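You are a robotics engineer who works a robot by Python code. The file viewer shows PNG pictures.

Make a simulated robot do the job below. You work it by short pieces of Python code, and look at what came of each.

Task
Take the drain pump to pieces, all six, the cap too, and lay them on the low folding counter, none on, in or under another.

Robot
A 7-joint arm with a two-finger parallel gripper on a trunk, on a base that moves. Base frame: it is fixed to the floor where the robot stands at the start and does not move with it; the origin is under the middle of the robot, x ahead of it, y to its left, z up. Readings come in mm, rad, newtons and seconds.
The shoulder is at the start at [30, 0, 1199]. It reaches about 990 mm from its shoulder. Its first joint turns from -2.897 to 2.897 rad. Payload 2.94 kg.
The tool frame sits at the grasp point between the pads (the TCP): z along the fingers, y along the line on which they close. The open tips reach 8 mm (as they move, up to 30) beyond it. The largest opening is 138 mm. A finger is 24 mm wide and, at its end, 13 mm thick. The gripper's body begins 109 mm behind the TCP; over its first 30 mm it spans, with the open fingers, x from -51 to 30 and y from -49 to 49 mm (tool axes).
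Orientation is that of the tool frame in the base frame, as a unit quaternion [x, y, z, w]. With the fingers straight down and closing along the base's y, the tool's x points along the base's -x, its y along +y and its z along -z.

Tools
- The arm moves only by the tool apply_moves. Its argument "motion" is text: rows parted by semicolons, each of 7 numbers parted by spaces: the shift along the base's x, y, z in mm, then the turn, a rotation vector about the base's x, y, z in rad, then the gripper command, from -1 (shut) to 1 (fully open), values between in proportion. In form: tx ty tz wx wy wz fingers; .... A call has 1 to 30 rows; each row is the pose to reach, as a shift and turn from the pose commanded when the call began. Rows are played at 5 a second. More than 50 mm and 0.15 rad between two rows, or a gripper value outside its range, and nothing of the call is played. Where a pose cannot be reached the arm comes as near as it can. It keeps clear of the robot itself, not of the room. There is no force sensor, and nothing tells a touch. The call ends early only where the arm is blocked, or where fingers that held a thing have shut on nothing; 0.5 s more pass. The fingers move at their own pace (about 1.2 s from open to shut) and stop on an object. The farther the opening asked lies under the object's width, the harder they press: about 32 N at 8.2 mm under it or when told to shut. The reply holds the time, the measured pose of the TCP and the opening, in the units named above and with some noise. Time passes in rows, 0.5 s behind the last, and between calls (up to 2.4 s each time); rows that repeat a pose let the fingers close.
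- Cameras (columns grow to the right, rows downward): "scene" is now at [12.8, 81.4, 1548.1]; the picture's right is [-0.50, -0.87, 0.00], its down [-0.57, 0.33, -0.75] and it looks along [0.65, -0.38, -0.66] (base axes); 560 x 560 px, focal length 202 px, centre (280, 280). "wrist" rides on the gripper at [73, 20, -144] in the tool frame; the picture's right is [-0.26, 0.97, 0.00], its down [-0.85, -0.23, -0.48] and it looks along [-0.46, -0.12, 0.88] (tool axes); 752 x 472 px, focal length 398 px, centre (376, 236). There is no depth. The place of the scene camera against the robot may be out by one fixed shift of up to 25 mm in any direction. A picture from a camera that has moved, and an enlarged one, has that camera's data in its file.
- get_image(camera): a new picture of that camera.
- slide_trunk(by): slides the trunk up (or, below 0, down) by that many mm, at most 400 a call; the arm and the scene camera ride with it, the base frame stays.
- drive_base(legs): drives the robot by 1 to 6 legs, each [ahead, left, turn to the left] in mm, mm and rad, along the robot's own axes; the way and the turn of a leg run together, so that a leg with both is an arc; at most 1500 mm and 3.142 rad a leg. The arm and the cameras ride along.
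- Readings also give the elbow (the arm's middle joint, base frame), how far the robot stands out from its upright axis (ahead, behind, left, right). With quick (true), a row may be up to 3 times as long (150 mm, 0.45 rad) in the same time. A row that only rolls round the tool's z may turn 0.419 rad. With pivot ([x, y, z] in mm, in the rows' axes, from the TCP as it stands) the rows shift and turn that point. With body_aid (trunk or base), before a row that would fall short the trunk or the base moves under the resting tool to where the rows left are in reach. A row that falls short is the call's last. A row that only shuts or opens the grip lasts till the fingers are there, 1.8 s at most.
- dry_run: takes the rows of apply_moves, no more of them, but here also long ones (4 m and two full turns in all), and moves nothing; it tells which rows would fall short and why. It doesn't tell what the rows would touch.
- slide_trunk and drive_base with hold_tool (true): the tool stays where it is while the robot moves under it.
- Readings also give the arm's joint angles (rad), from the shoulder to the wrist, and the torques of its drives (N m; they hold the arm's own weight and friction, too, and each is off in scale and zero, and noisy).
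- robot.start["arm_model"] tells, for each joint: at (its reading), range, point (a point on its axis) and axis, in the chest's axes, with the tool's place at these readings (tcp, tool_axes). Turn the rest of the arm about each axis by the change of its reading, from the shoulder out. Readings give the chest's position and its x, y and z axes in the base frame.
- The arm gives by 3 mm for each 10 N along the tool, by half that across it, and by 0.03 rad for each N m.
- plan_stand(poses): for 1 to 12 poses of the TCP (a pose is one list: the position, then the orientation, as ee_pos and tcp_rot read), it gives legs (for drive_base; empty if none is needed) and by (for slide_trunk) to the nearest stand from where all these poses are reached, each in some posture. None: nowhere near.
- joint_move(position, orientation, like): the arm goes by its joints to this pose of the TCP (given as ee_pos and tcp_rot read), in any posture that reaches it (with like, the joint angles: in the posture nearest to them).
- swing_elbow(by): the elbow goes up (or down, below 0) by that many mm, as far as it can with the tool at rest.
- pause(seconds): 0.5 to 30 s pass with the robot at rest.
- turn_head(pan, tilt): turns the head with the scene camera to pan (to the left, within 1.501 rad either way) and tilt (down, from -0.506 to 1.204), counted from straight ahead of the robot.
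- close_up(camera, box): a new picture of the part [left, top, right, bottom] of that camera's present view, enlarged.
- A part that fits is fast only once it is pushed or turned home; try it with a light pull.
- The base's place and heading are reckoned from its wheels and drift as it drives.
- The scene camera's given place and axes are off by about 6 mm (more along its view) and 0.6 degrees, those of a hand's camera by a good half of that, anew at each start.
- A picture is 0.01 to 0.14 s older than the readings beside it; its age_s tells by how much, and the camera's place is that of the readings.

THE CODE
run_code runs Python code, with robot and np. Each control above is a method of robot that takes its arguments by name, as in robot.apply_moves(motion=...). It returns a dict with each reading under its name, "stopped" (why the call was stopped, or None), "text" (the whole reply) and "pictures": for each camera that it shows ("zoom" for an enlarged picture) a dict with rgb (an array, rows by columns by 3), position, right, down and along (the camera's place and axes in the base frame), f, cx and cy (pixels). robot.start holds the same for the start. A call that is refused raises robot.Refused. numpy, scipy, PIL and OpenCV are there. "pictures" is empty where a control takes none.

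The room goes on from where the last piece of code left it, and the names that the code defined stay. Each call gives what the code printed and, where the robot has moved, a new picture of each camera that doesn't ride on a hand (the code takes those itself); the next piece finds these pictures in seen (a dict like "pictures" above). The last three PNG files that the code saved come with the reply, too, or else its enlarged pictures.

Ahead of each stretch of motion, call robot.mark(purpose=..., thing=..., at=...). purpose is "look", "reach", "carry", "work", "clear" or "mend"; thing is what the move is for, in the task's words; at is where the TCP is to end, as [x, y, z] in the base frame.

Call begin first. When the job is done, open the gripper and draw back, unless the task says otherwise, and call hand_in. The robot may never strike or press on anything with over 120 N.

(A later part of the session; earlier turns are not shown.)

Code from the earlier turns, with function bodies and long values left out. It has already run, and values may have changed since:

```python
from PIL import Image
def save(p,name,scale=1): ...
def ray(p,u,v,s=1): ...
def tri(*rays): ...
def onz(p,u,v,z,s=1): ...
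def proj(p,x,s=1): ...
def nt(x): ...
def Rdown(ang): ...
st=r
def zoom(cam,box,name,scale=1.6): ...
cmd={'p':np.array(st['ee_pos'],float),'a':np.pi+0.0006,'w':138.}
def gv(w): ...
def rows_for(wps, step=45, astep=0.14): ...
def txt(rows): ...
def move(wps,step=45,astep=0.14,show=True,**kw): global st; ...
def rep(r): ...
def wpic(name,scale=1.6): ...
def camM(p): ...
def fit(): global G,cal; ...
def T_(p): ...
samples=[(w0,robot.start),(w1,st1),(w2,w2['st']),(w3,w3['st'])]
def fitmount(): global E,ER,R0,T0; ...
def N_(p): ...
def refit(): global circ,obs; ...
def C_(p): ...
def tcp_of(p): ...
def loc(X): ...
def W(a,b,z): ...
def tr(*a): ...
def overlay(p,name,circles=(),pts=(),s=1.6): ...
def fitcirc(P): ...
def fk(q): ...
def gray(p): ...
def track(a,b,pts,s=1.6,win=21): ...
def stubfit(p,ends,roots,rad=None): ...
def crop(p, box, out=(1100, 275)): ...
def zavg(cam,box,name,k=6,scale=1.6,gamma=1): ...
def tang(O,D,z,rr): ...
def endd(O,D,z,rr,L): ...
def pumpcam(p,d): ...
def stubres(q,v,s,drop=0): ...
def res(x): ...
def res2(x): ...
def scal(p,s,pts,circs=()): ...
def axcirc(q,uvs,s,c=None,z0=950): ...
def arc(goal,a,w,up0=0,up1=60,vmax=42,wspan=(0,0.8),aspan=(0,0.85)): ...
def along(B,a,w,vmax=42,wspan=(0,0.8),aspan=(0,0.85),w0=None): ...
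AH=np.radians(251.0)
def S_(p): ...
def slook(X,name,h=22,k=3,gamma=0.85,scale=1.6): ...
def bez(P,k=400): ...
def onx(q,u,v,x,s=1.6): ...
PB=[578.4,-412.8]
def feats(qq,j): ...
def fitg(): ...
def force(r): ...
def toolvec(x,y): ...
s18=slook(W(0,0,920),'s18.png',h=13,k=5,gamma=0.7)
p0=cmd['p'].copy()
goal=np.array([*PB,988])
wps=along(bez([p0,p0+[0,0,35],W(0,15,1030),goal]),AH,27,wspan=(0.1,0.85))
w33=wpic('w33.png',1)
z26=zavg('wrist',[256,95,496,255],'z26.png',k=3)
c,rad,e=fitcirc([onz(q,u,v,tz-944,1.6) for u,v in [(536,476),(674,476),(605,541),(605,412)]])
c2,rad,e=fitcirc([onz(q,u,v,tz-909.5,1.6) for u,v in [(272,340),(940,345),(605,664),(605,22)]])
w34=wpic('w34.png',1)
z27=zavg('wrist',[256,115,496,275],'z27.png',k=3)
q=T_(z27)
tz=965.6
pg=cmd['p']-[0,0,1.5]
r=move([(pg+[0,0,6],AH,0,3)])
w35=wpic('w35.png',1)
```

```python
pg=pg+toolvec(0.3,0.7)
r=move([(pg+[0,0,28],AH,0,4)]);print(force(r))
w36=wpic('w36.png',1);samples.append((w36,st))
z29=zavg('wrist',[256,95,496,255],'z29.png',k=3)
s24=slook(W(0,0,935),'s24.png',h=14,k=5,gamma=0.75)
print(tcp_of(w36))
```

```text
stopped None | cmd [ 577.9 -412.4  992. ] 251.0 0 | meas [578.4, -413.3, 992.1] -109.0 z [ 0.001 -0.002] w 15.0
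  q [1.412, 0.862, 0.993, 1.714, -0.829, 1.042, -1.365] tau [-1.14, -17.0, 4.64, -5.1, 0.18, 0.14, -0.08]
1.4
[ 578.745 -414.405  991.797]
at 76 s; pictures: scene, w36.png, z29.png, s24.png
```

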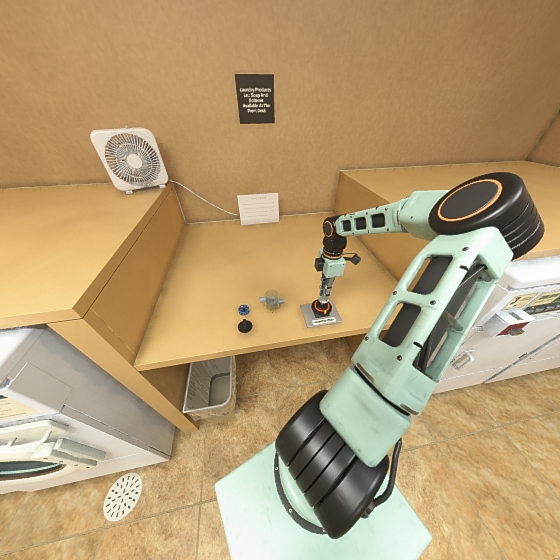

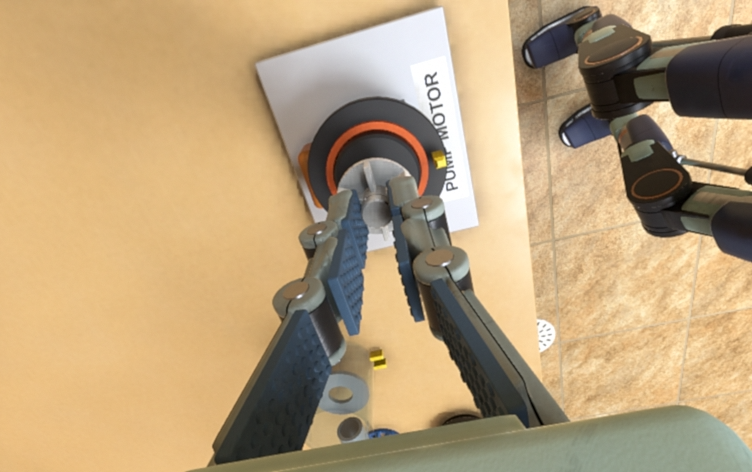

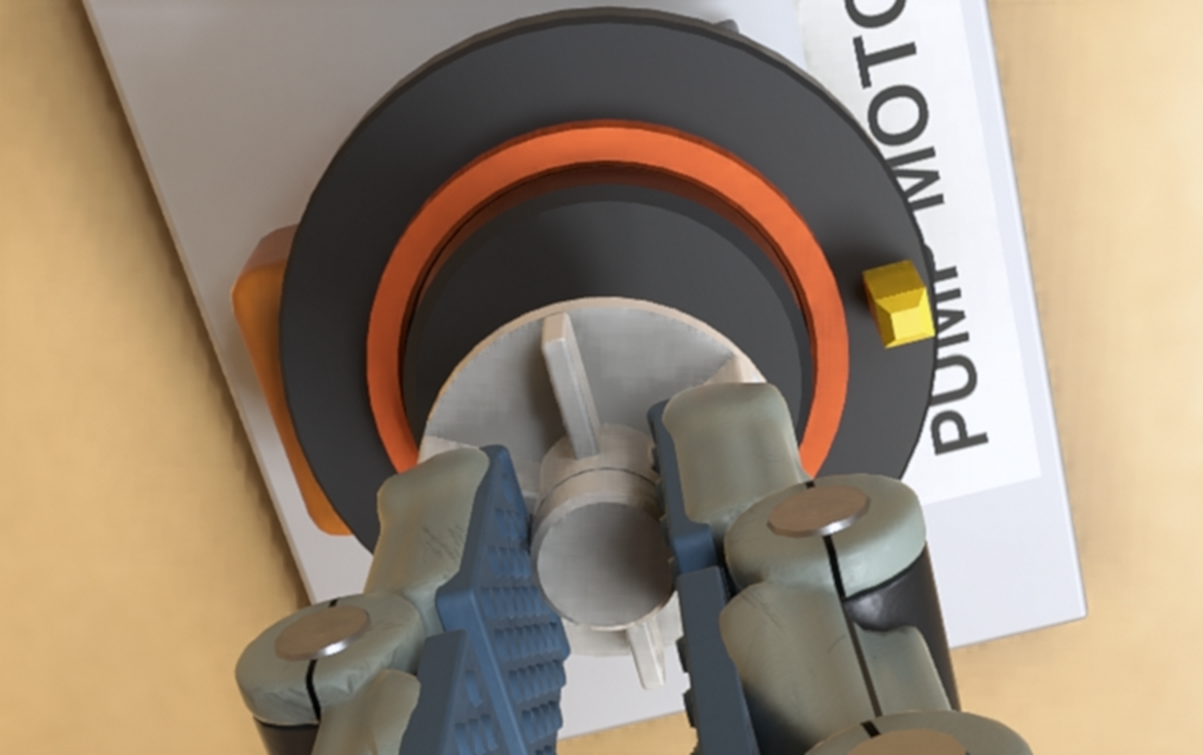

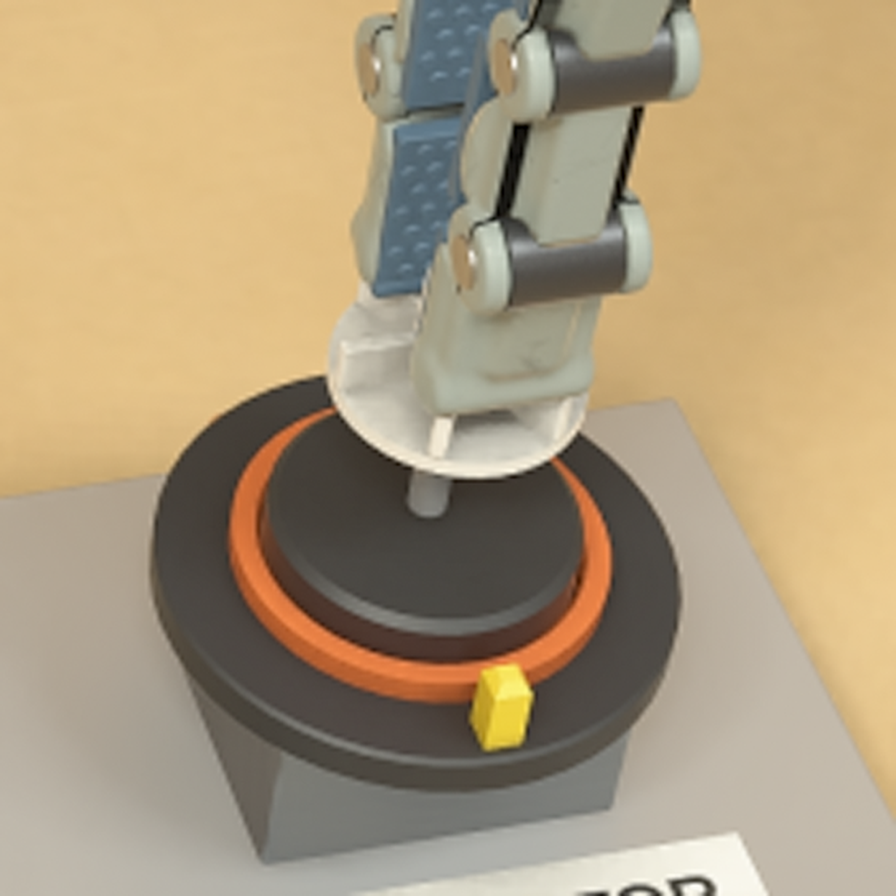

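```python
z30=zavg('wrist',[340,178,415,228],'z30.png',k=5)
im=Image.new('RGB',(1500,600))
for i,p in enumerate((z26,z27,z29)):
    y0=(165,180,182)[i];im.paste(crop(p,[355,y0,400,y0+54],(500,600)),(500*i,0))
im.save('cmp.png')
```

```text
at 76 s; pictures: z30.png, cmp.png
```

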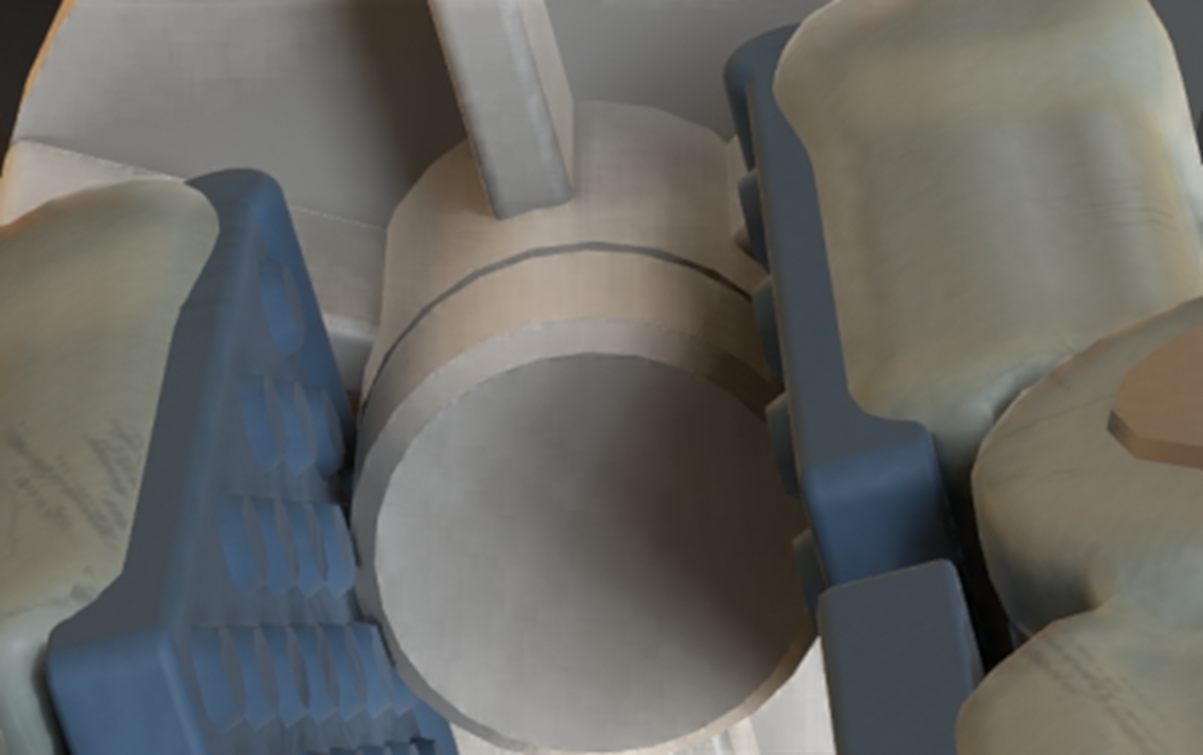

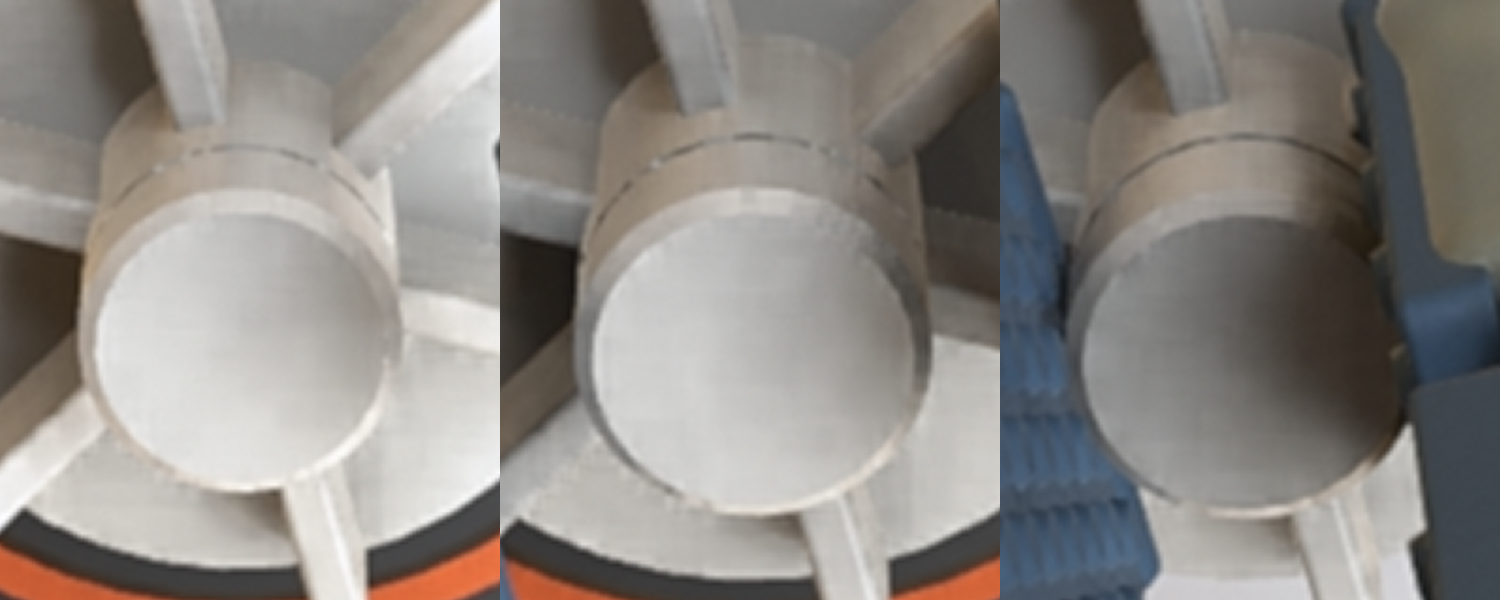

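```python
spot=W(-15,232,896)
robot.mark(purpose='carry',thing='drain pump impeller',at=[float(v) for v in spot])
p0=cmd['p'].copy()
wps=along(bez([p0,p0+[0,0,25],spot+[0,0,130],spot+[0,0,12]]),AH,0)+[(spot+[0,0,4],AH,0),(spot,AH,0)]
print(np.array([loc(w[0]) for w in wps]))
r=move(wps);print(force(r))
w37=wpic('w37.png',1);print(tcp_of(w37))
s25=slook(spot-[0,0,25],'s25.png',h=16)
s26=slook(W(0,0,915),'s26.png',h=14,k=5,gamma=0.75)
```

```text
[[  -1.5   16.4 1002.2]
 [  -3.2   44.5 1006.8]
 [  -5.4   79.5 1007.3]
 [  -7.9  118.2 1003.3]
 [ -10.3  157.1  993.6]
 [ -12.5  192.2  976.9]
 [ -14.1  217.7  953.2]
 [ -14.9  229.7  927.4]
 [ -15.   232.   908. ]
 [ -15.   232.   900. ]
 [ -15.   232.   896. ]]
stopped None | cmd [ 639.3 -189.   896. ] 251.0 0 | meas [640.5, -189.0, 899.0] -109.1 z [-0.001  0.002] w 15.0
  q [0.922, 0.913, 0.857, 1.932, -0.99, 0.794, -0.728] tau [-1.36, -12.9, 2.41, -2.73, 0.11, -0.29, -0.01]
10.5
[ 640.073 -188.382  899.073]
at 78 s; pictures: scene, w37.png, s25.png, s26.png
```

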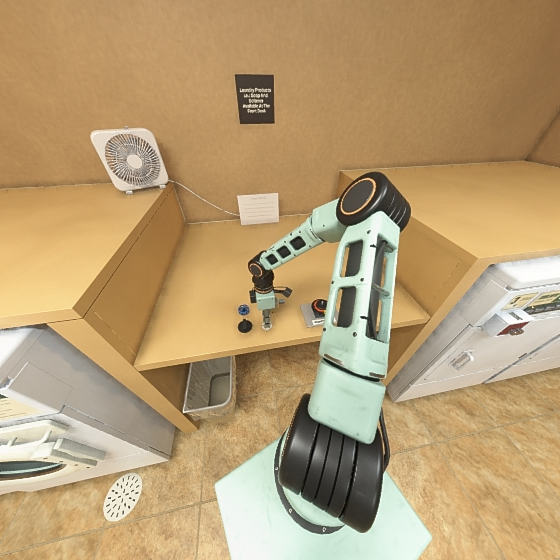

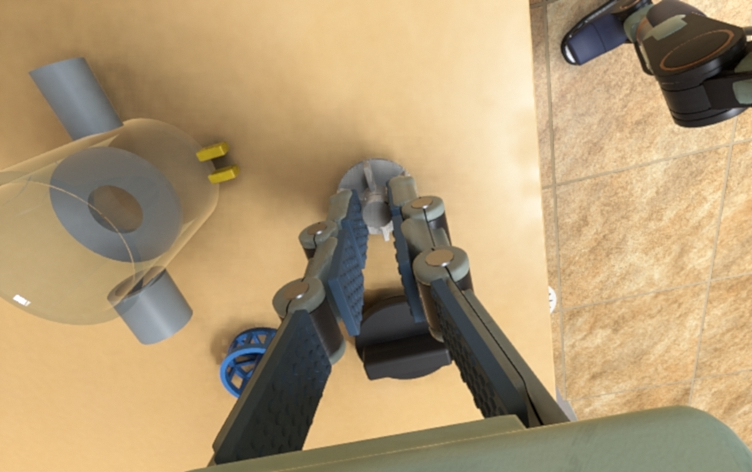

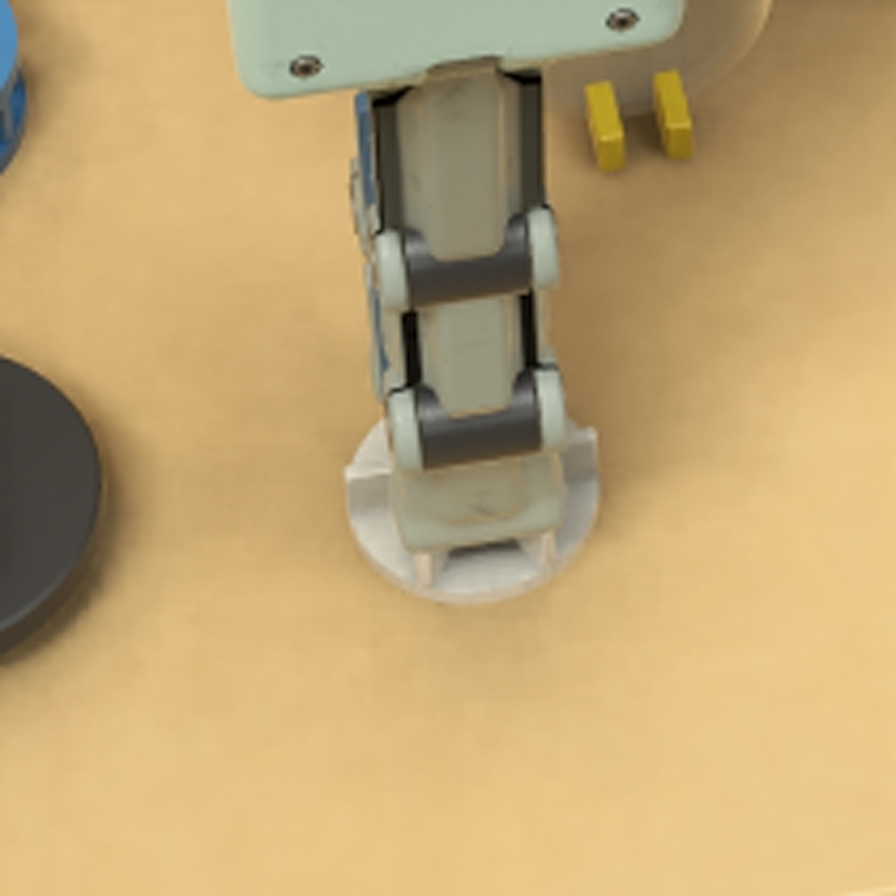

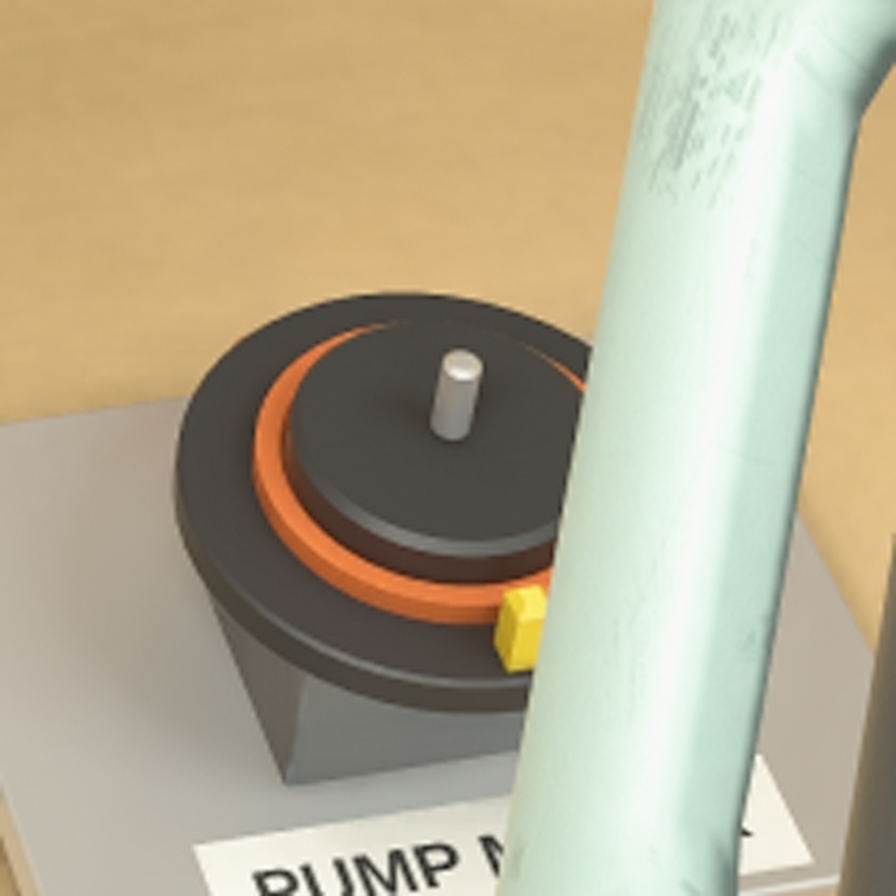

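```python
p0=cmd['p'].copy()
robot.mark(purpose='clear',thing='drain pump impeller',at=[float(v) for v in p0+[0,0,30]])
r=move([(p0+[0,0,2.5],AH,16),(p0+[0,0,2.5],AH,28),(p0+[0,0,12],AH,28),(p0+[0,0,30],AH,28)])
w38=wpic('w38.png',1)
z31=zavg('wrist',[0,40,300,330],'z31.png',k=3)
AR=np.radians(298)
robot.mark(purpose='reach',thing='drain pump seal ring',at=[*PB,938])
p0=cmd['p'].copy();goal=np.array([*PB,968])
wps=along(bez([p0,p0+[0,0,70],W(0,10,1030),goal]),AR,73,wspan=(0.1,0.8))+[([*PB,954],AR,73),([*PB,946],AR,73)];print(np.array([loc(w[0]) for w in wps]))
r=move(wps)
w39=wpic('w39.png',1);samples.append((w39,st))
z32=zavg('wrist',[236,100,516,285],'z32.png',k=3,gamma=0.75)
s27=slook(W(0,0,920),'s27.png',h=16,k=5,gamma=0.75)
print(tcp_of(w39),force(r))
```

```text
stopped None | cmd [ 639.3 -189.   926. ] 251.0 28 | meas [640.5, -186.9, 926.7] -109.1 z [-0.001  0.002] w 27.8
  q [0.949, 0.86, 0.904, 1.936, -0.93, 0.834, -0.764] tau [-0.84, -16.4, 4.31, -4.26, 0.17, 0.13, 0.01]
[[ -14.7  226.9  944. ]
 [ -13.4  208.1  963.8]
 [ -11.4  178.6  980. ]
 [  -9.   143.   991.7]
 [  -6.5  105.   998.6]
 [  -4.1   67.7 1000.3]
 [  -1.9   34.3  996. ]
 [  -0.4    9.7  984.1]
 [   0.1    0.6  968. ]
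 [   0.1    0.6  954. ]
 [   0.1    0.6  946. ]]
stopped None | cmd [ 578.4 -412.8  946. ] 298.0 73 | meas [579.3, -412.9, 945.0] -62.3 z [-0.001  0.003] w 71.4
  q [1.45, 1.031, 1.077, 1.726, -1.037, 1.068, -2.059] tau [-0.44, -18.27, 6.21, -3.77, 0.03, -0.02, 0.07]
[ 580.224 -412.795  946.184] -0.0
at 82 s; pictures: scene, w39.png, z32.png, s27.png
```

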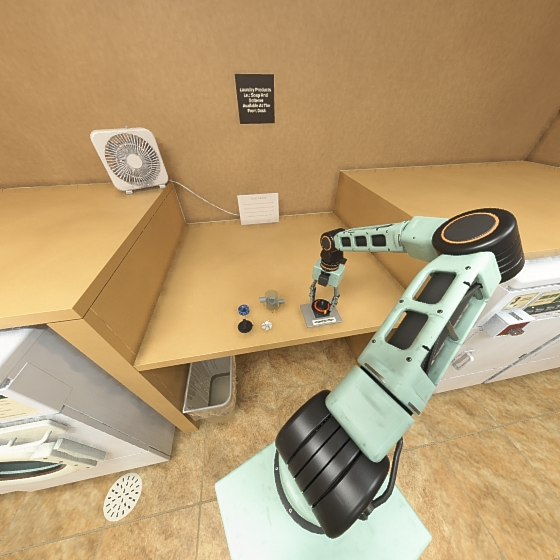

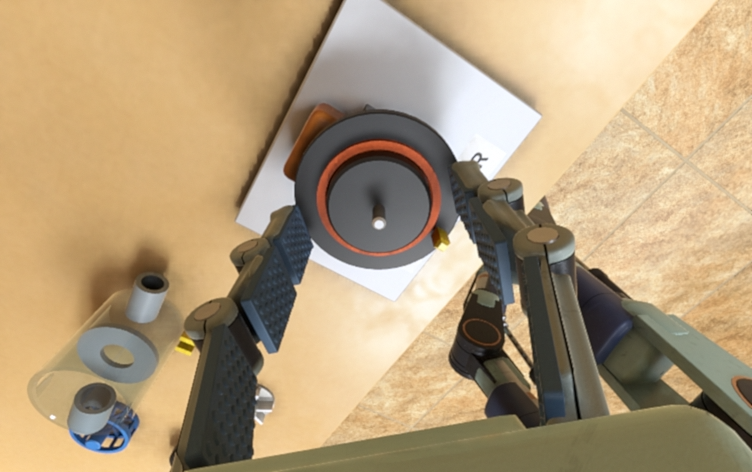

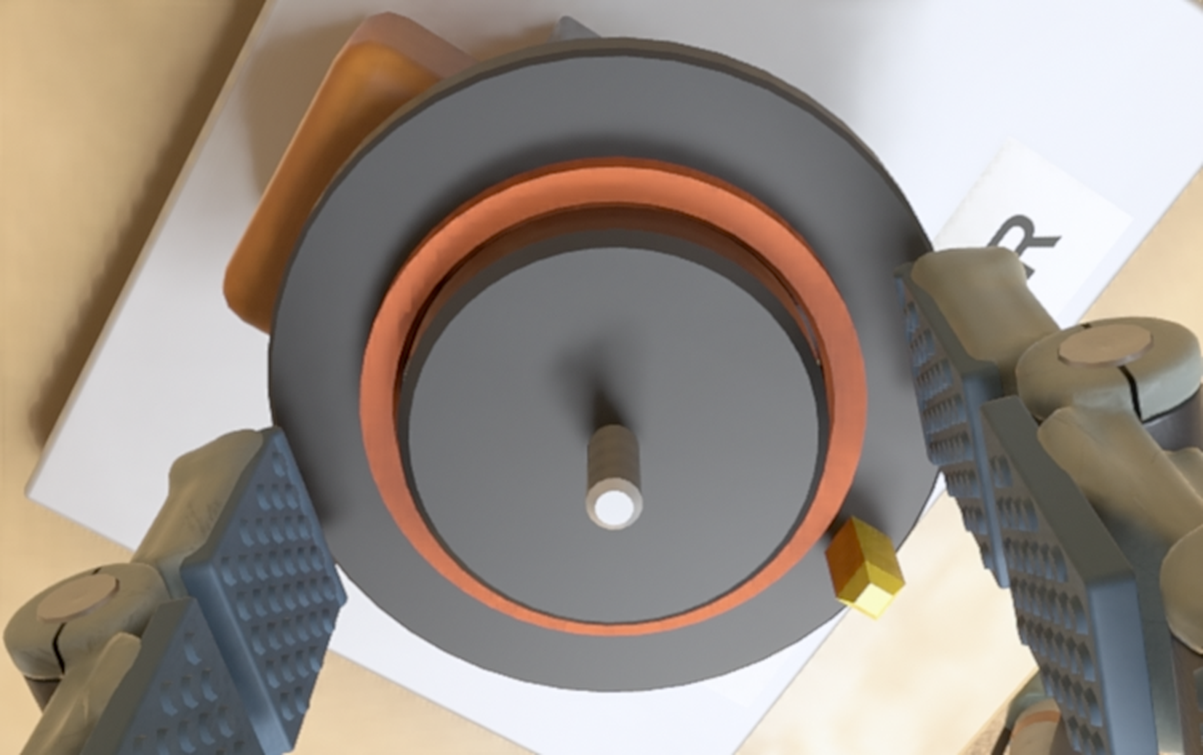

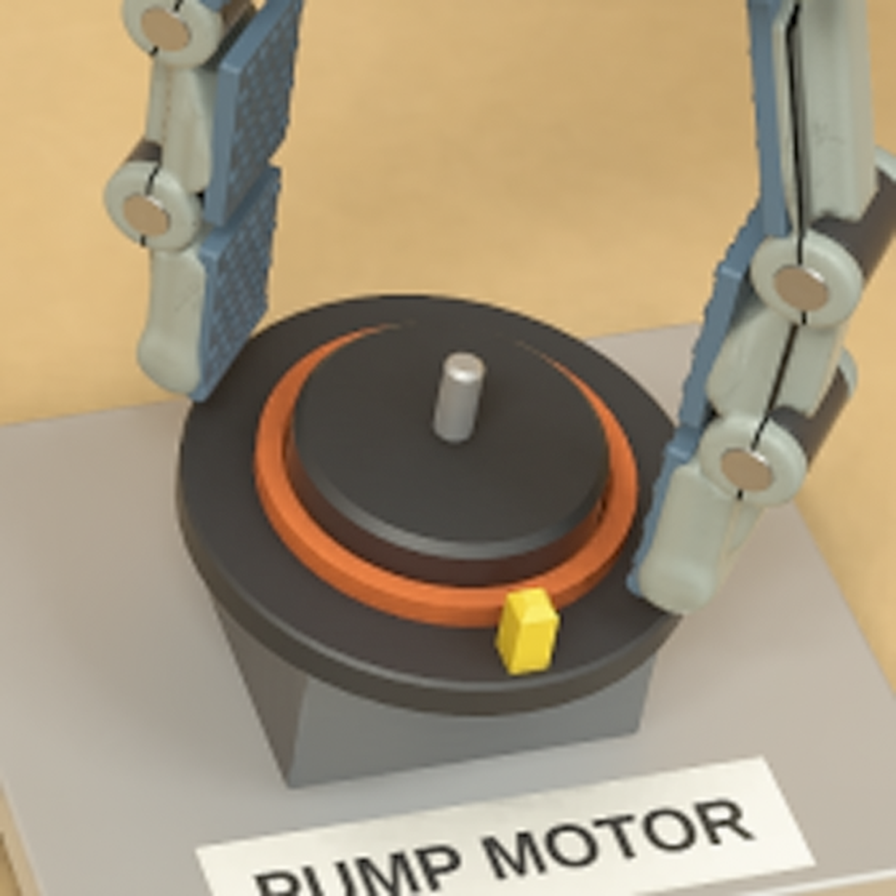

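```python
q=T_(z32);tz=945.6
c,rad,e=fitcirc([onz(q,u,v,tz-915,1.6) for u,v in [(360,400),(868,400),(614,636),(614,166)]]);print('ring',c,rad,e)
print('flange',fitcirc([onz(q,u,v,tz-909.5,1.6) for u,v in [(268,370),(933,250),(614,692),(614,50),(940,475)]]))
print('spigot',fitcirc([onz(q,u,v,tz-921.6,1.6) for u,v in [(398,425),(830,425),(614,623),(614,229)]]))
qs,_=scal(S_(s27),1.6,dict(lbl=(196,848),lbr=(765,758)),[(W(0,0,G['flaz']),G['flar'],[(177,470),(470,692),(400,295),(675,425)])])
tc=W(0,0,0)-toolvec(*c)
for uv,sy in (((200,401),-1),((633,590),1)):
    X=tc+toolvec(11.5*(-1),sy*35.7);O,D=ray(qs,*uv,1.6);s=((X-O)[:2]@D[:2])/(D[:2]@D[:2]);print(O+s*D,X)
save(z31,'z31.png',1.6)
```

```text
ring [1.03 1.3 ] 29.64 0.01
flange (array([0.67, 1.16]), np.float64(41.23), np.float64(0.07))
spigot (array([1.42, 1.35]), np.float64(24.34), np.float64(0.09))
scene cal [-1.006 -5.622  3.668  0.006  0.002  0.005] 0.6858519067762104
[ 605.341 -384.46   919.59 ] [ 604.932 -384.908    0.   ]
[ 540.776 -419.374  918.922] [ 541.889 -418.429    0.   ]
at 82 s; pictures: z31.png
```

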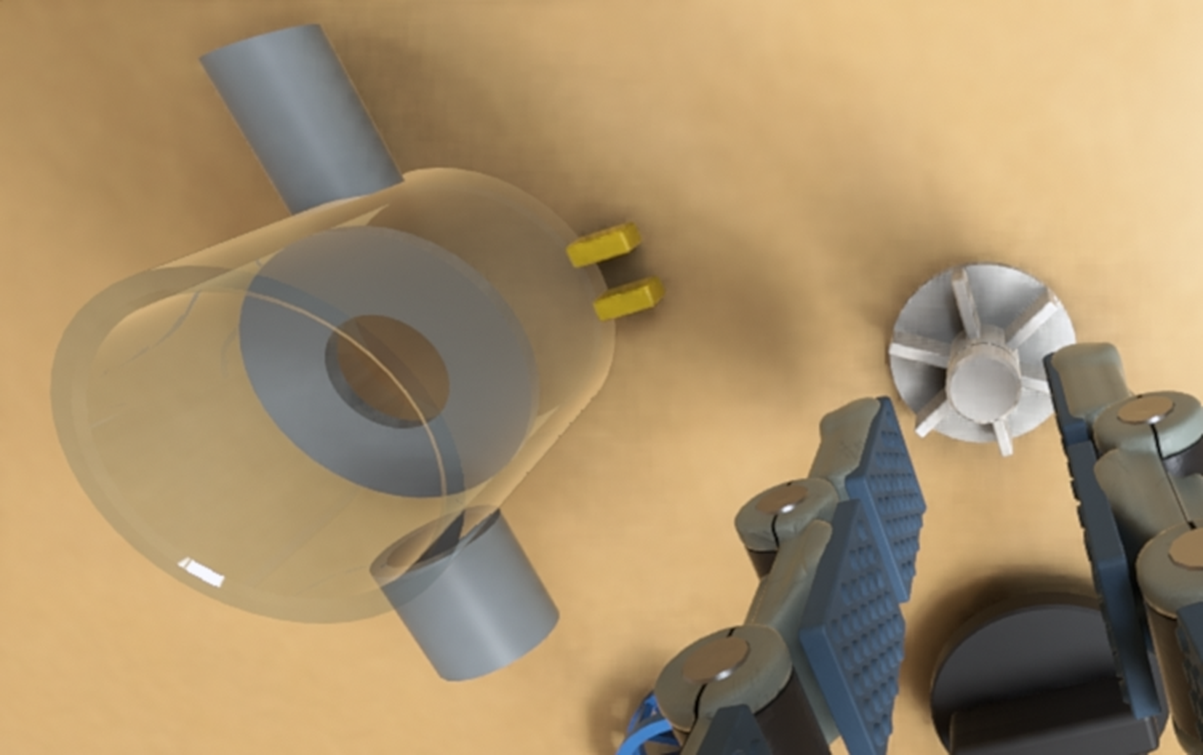

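```python
pg=cmd['p']+toolvec(*c)*0.9;pg[2]=938.7
r=move([(pg+[0,0,2],AR,70),(pg,AR,68),(pg,AR,52)]);zg_r=r['ee_pos'][2];print(force(r))
s28=slook(W(0,0,920),'s28.png',h=16,k=3,gamma=0.75)
if 56<r['width']<63:
    robot.mark(purpose='carry',thing='drain pump seal ring',at=[float(v) for v in W(-15,145,886)])
    r=move([(pg+[0,0,4],AR,52),(pg+[0,0,10],AR,52),(pg+[0,0,18],AR,52),(pg+[0,0,32],AR,52),(pg+[0,0,44],AR,52)]);print(force(r))
w40=wpic('w40.png',1);samples.append((w40,st))
z33=zavg('wrist',[236,80,516,275],'z33.png',k=3,gamma=0.75)
save(s28,'s28.png',1.6)
s29=slook(W(0,0,925),'s29.png',h=17,k=5,gamma=0.7)
```

```text
stopped None | cmd [ 577.8 -414.2  938.7] 298.0 52 | meas [578.8, -413.9, 938.8] -62.3 z [-0.002  0.001] w 59.6
  q [1.445, 1.038, 1.065, 1.726, -1.045, 1.059, -2.058] tau [-1.04, -17.35, 5.19, -3.58, 0.09, 0.03, 0.03]
2.7
stopped None | cmd [ 577.8 -414.2  982.7] 298.0 52 | meas [579.0, -415.3, 982.3] -62.3 z [-0.001  0.003] w 59.6
  q [1.471, 0.974, 1.117, 1.71, -0.972, 1.121, -2.1] tau [-0.17, -18.18, 6.33, -4.46, 0.18, 0.16, -0.05]
-0.8
at 85 s; pictures: scene, z33.png, s28.png, s29.png
```

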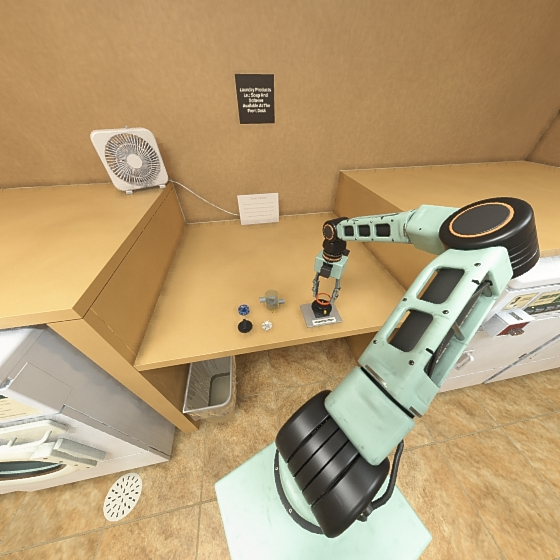

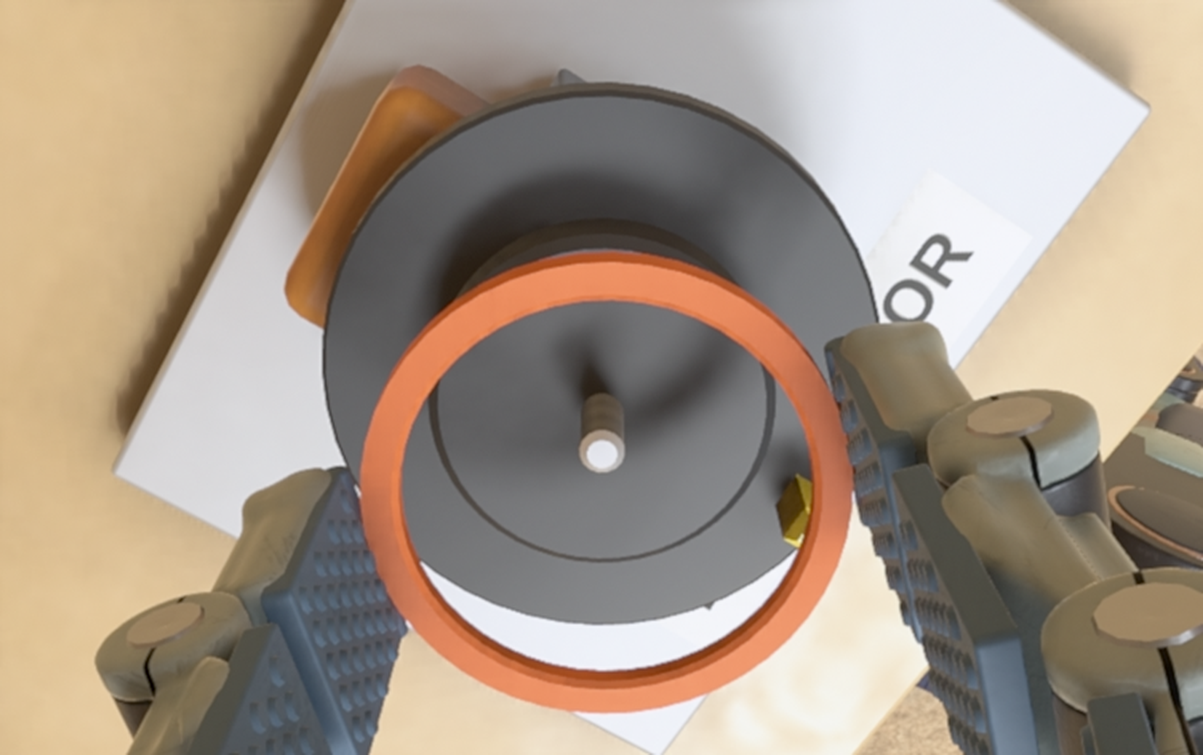

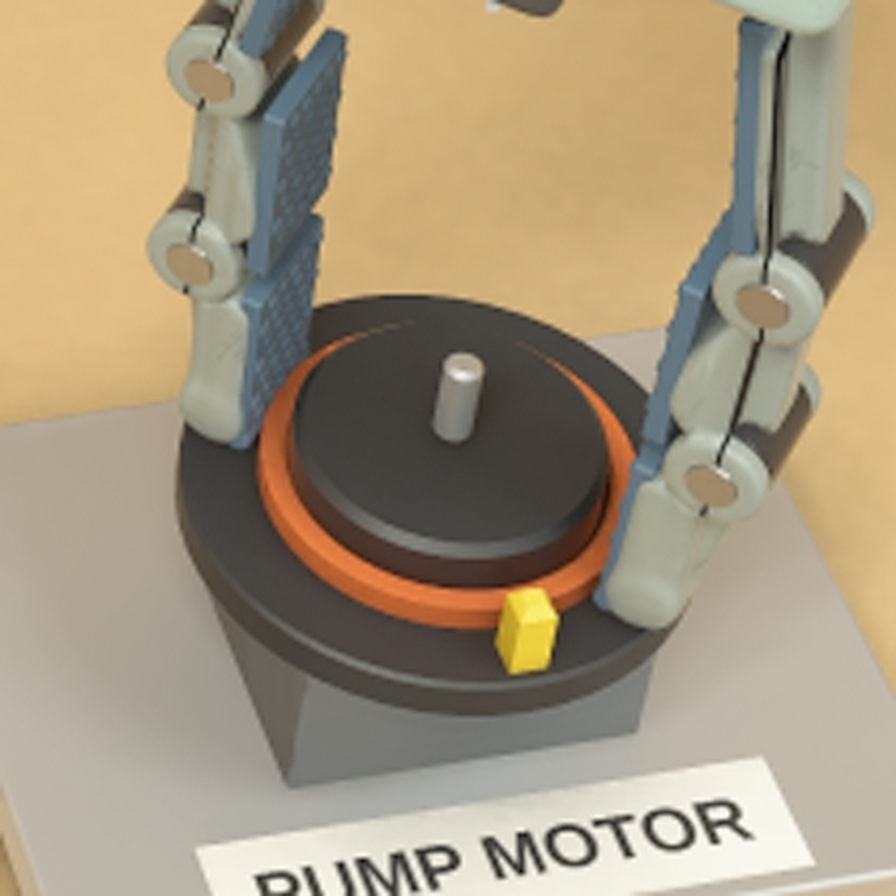

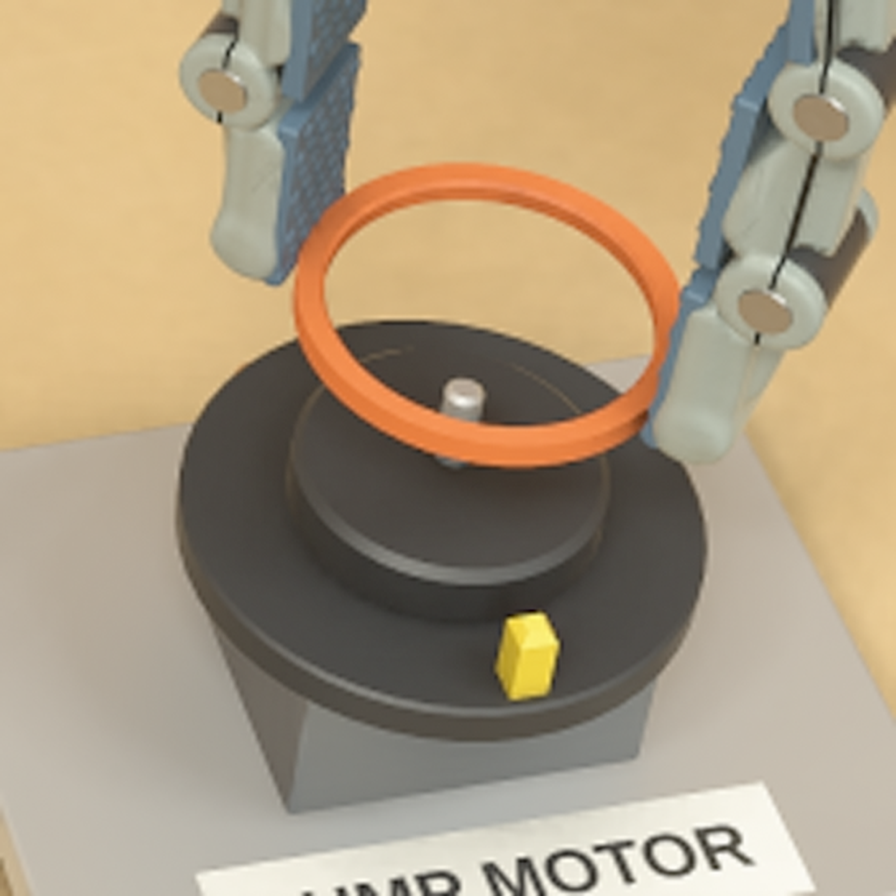

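```python
spot=W(-15,143,885.8)
p0=cmd['p'].copy()
wps=along(bez([p0,W(-8,80,990),spot+[0,0,100],spot+[0,0,12]]),AR,52)+[(spot+[0,0,4],AR,52),(spot,AR,52)]
print(np.array([loc(w[0]) for w in wps]))
r=move(wps);print(force(r))
w41=wpic('w41.png',1);print(tcp_of(w41))
s30=slook(spot-[0,0,25],'s30.png',h=18)
```

```text
[[ -1.9  17.8 984.2]
 [ -4.7  46.  985.1]
 [ -8.2  79.8 982.3]
 [-11.7 113.1 969.7]
 [-14.1 134.6 943.9]
 [-14.9 141.9 916.6]
 [-15.  143.  897.8]
 [-15.  143.  889.8]
 [-15.  143.  885.8]]
stopped None | cmd [ 610.4 -273.2  885.8] 298.0 52 | meas [611.6, -274.5, 887.9] -62.3 z [-0.002  0.001] w 59.6
  q [1.189, 1.033, 0.974, 1.911, -1.145, 0.897, -1.655] tau [-1.22, -15.45, 4.26, -2.08, 0.22, 0.01, 0.06]
5.4
[ 612.032 -274.094  888.656]
at 87 s; pictures: scene, w41.png, s30.png
```

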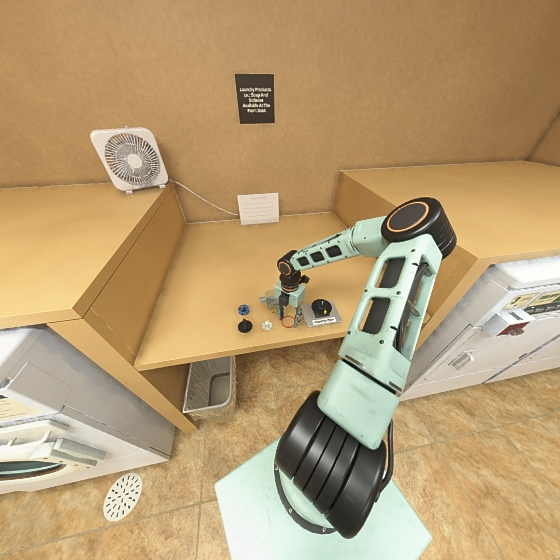

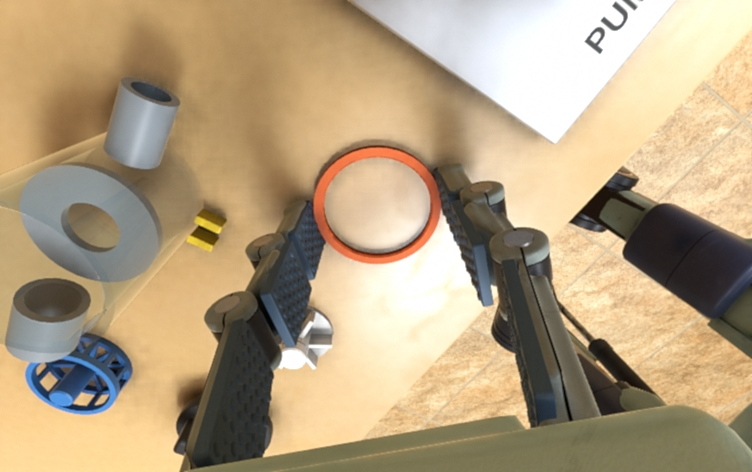

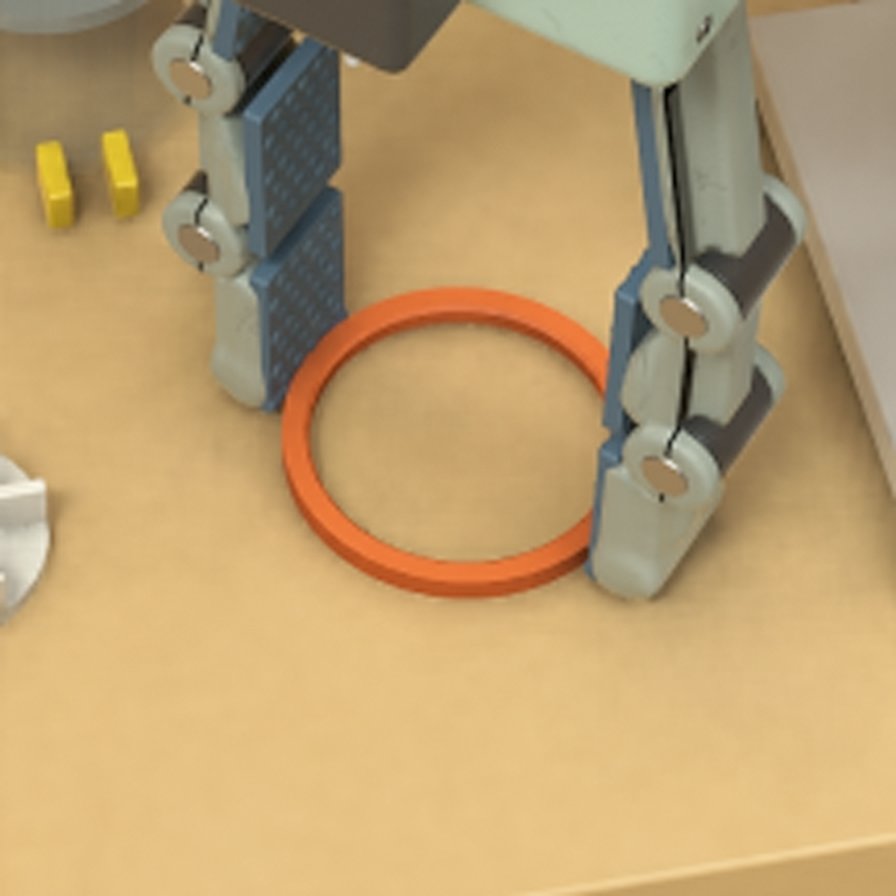

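```python
p0=cmd['p'].copy();goal=W(-70,110,1075)
robot.mark(purpose='clear',thing='drain pump seal ring',at=[float(v) for v in goal])
p1=p0+[0,0,30]
wps=[(p0+[0,0,1.5],AR,62),(p0+[0,0,1.5],AR,74),(p0+[0,0,12],AR,74),(p1,AR,74)]+along(bez([p1,p1+[0,0,90],goal]),AR,138,wspan=(0.4,1),w0=74)
r=move(wps)
w42=wpic('w42.png',1.6)
s31=slook(W(20,150,875),'s31.png',h=62,k=3,gamma=0.9,scale=2)
s32=slook(W(0,0,895),'s32.png',h=21,k=5,gamma=0.7)
```

```text
stopped None | cmd [ 547.6 -286.6 1075. ] 298.0 138.0 | meas [550.2, -287.5, 1074.5] -62.1 z [ 0.002 -0.001] w 138.1
  q [1.613, 0.705, 1.415, 2.009, -0.782, 1.141, -1.913] tau [-0.9, -10.84, 4.37, -5.81, 0.09, 0.13, 0.04]
at 90 s; pictures: scene, w42.png, s31.png, s32.png
```

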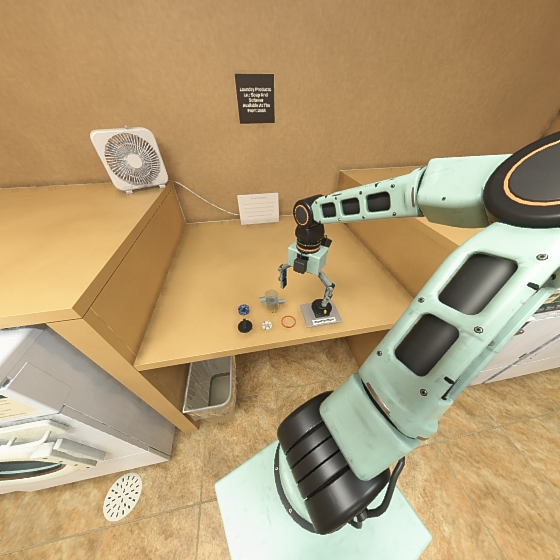

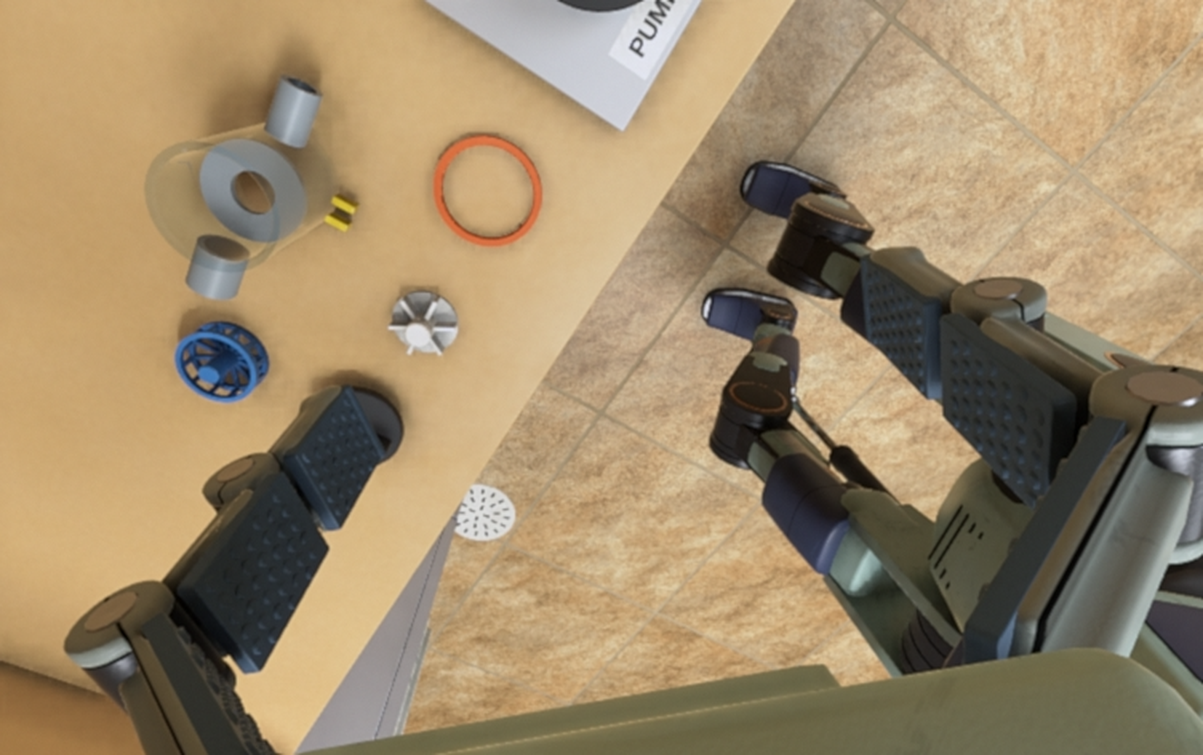

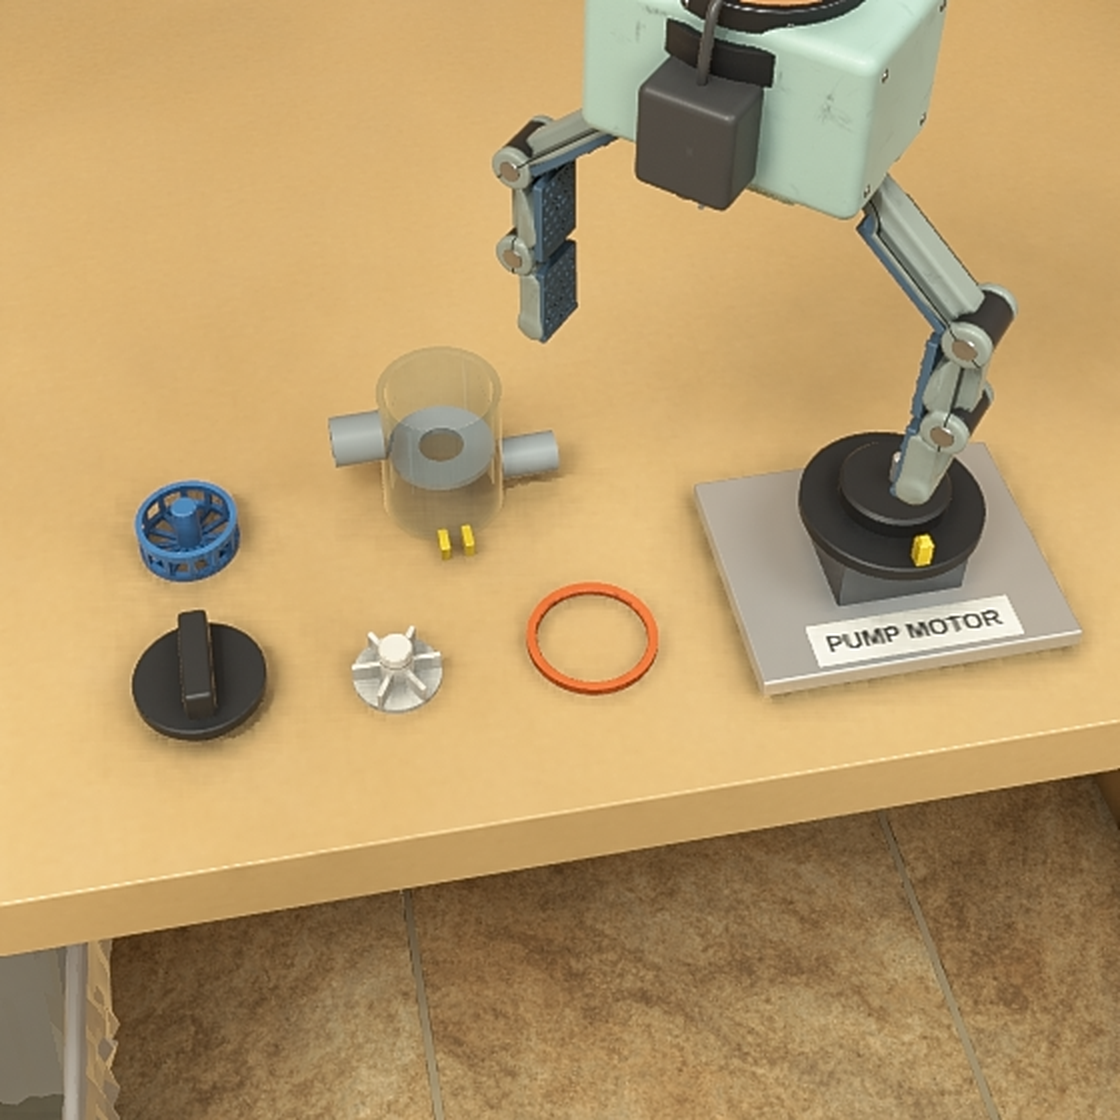

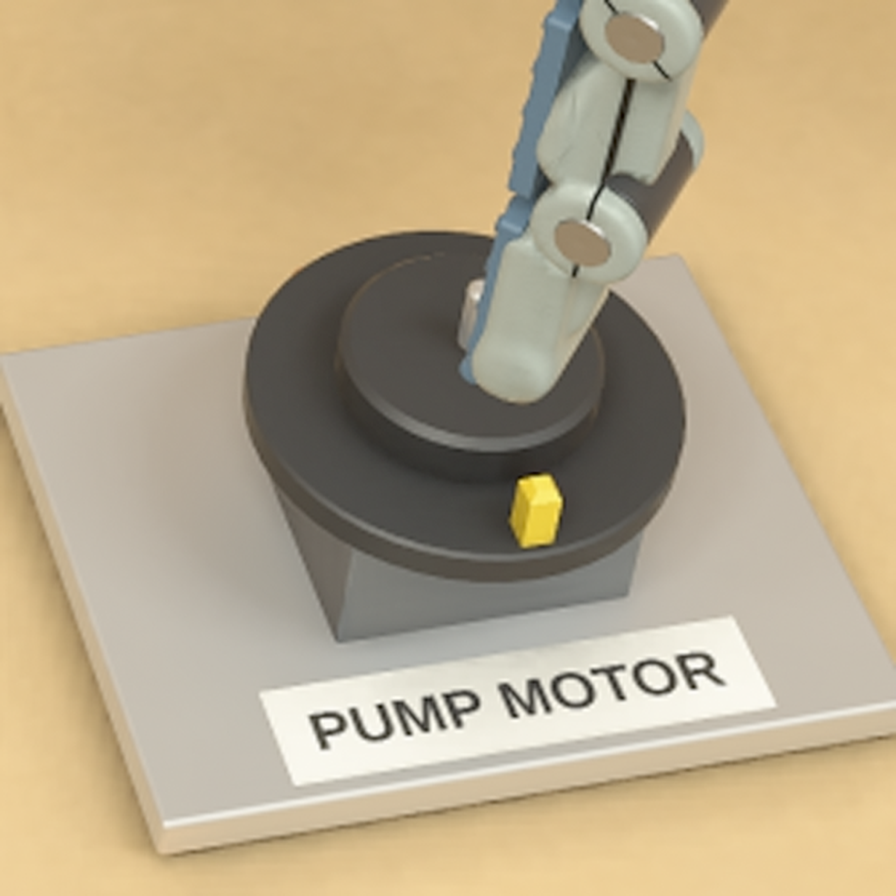

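```python
a=zavg('wrist',[80,40,240,195],'a.png',k=4)
b=zavg('wrist',[100,170,300,290],'b.png',k=4,gamma=0.8)
c_=slook(W(35,290,870),'c.png',h=22,k=5,gamma=0.7)
```

```text
at 90 s; pictures: a.png, b.png, c.png
```

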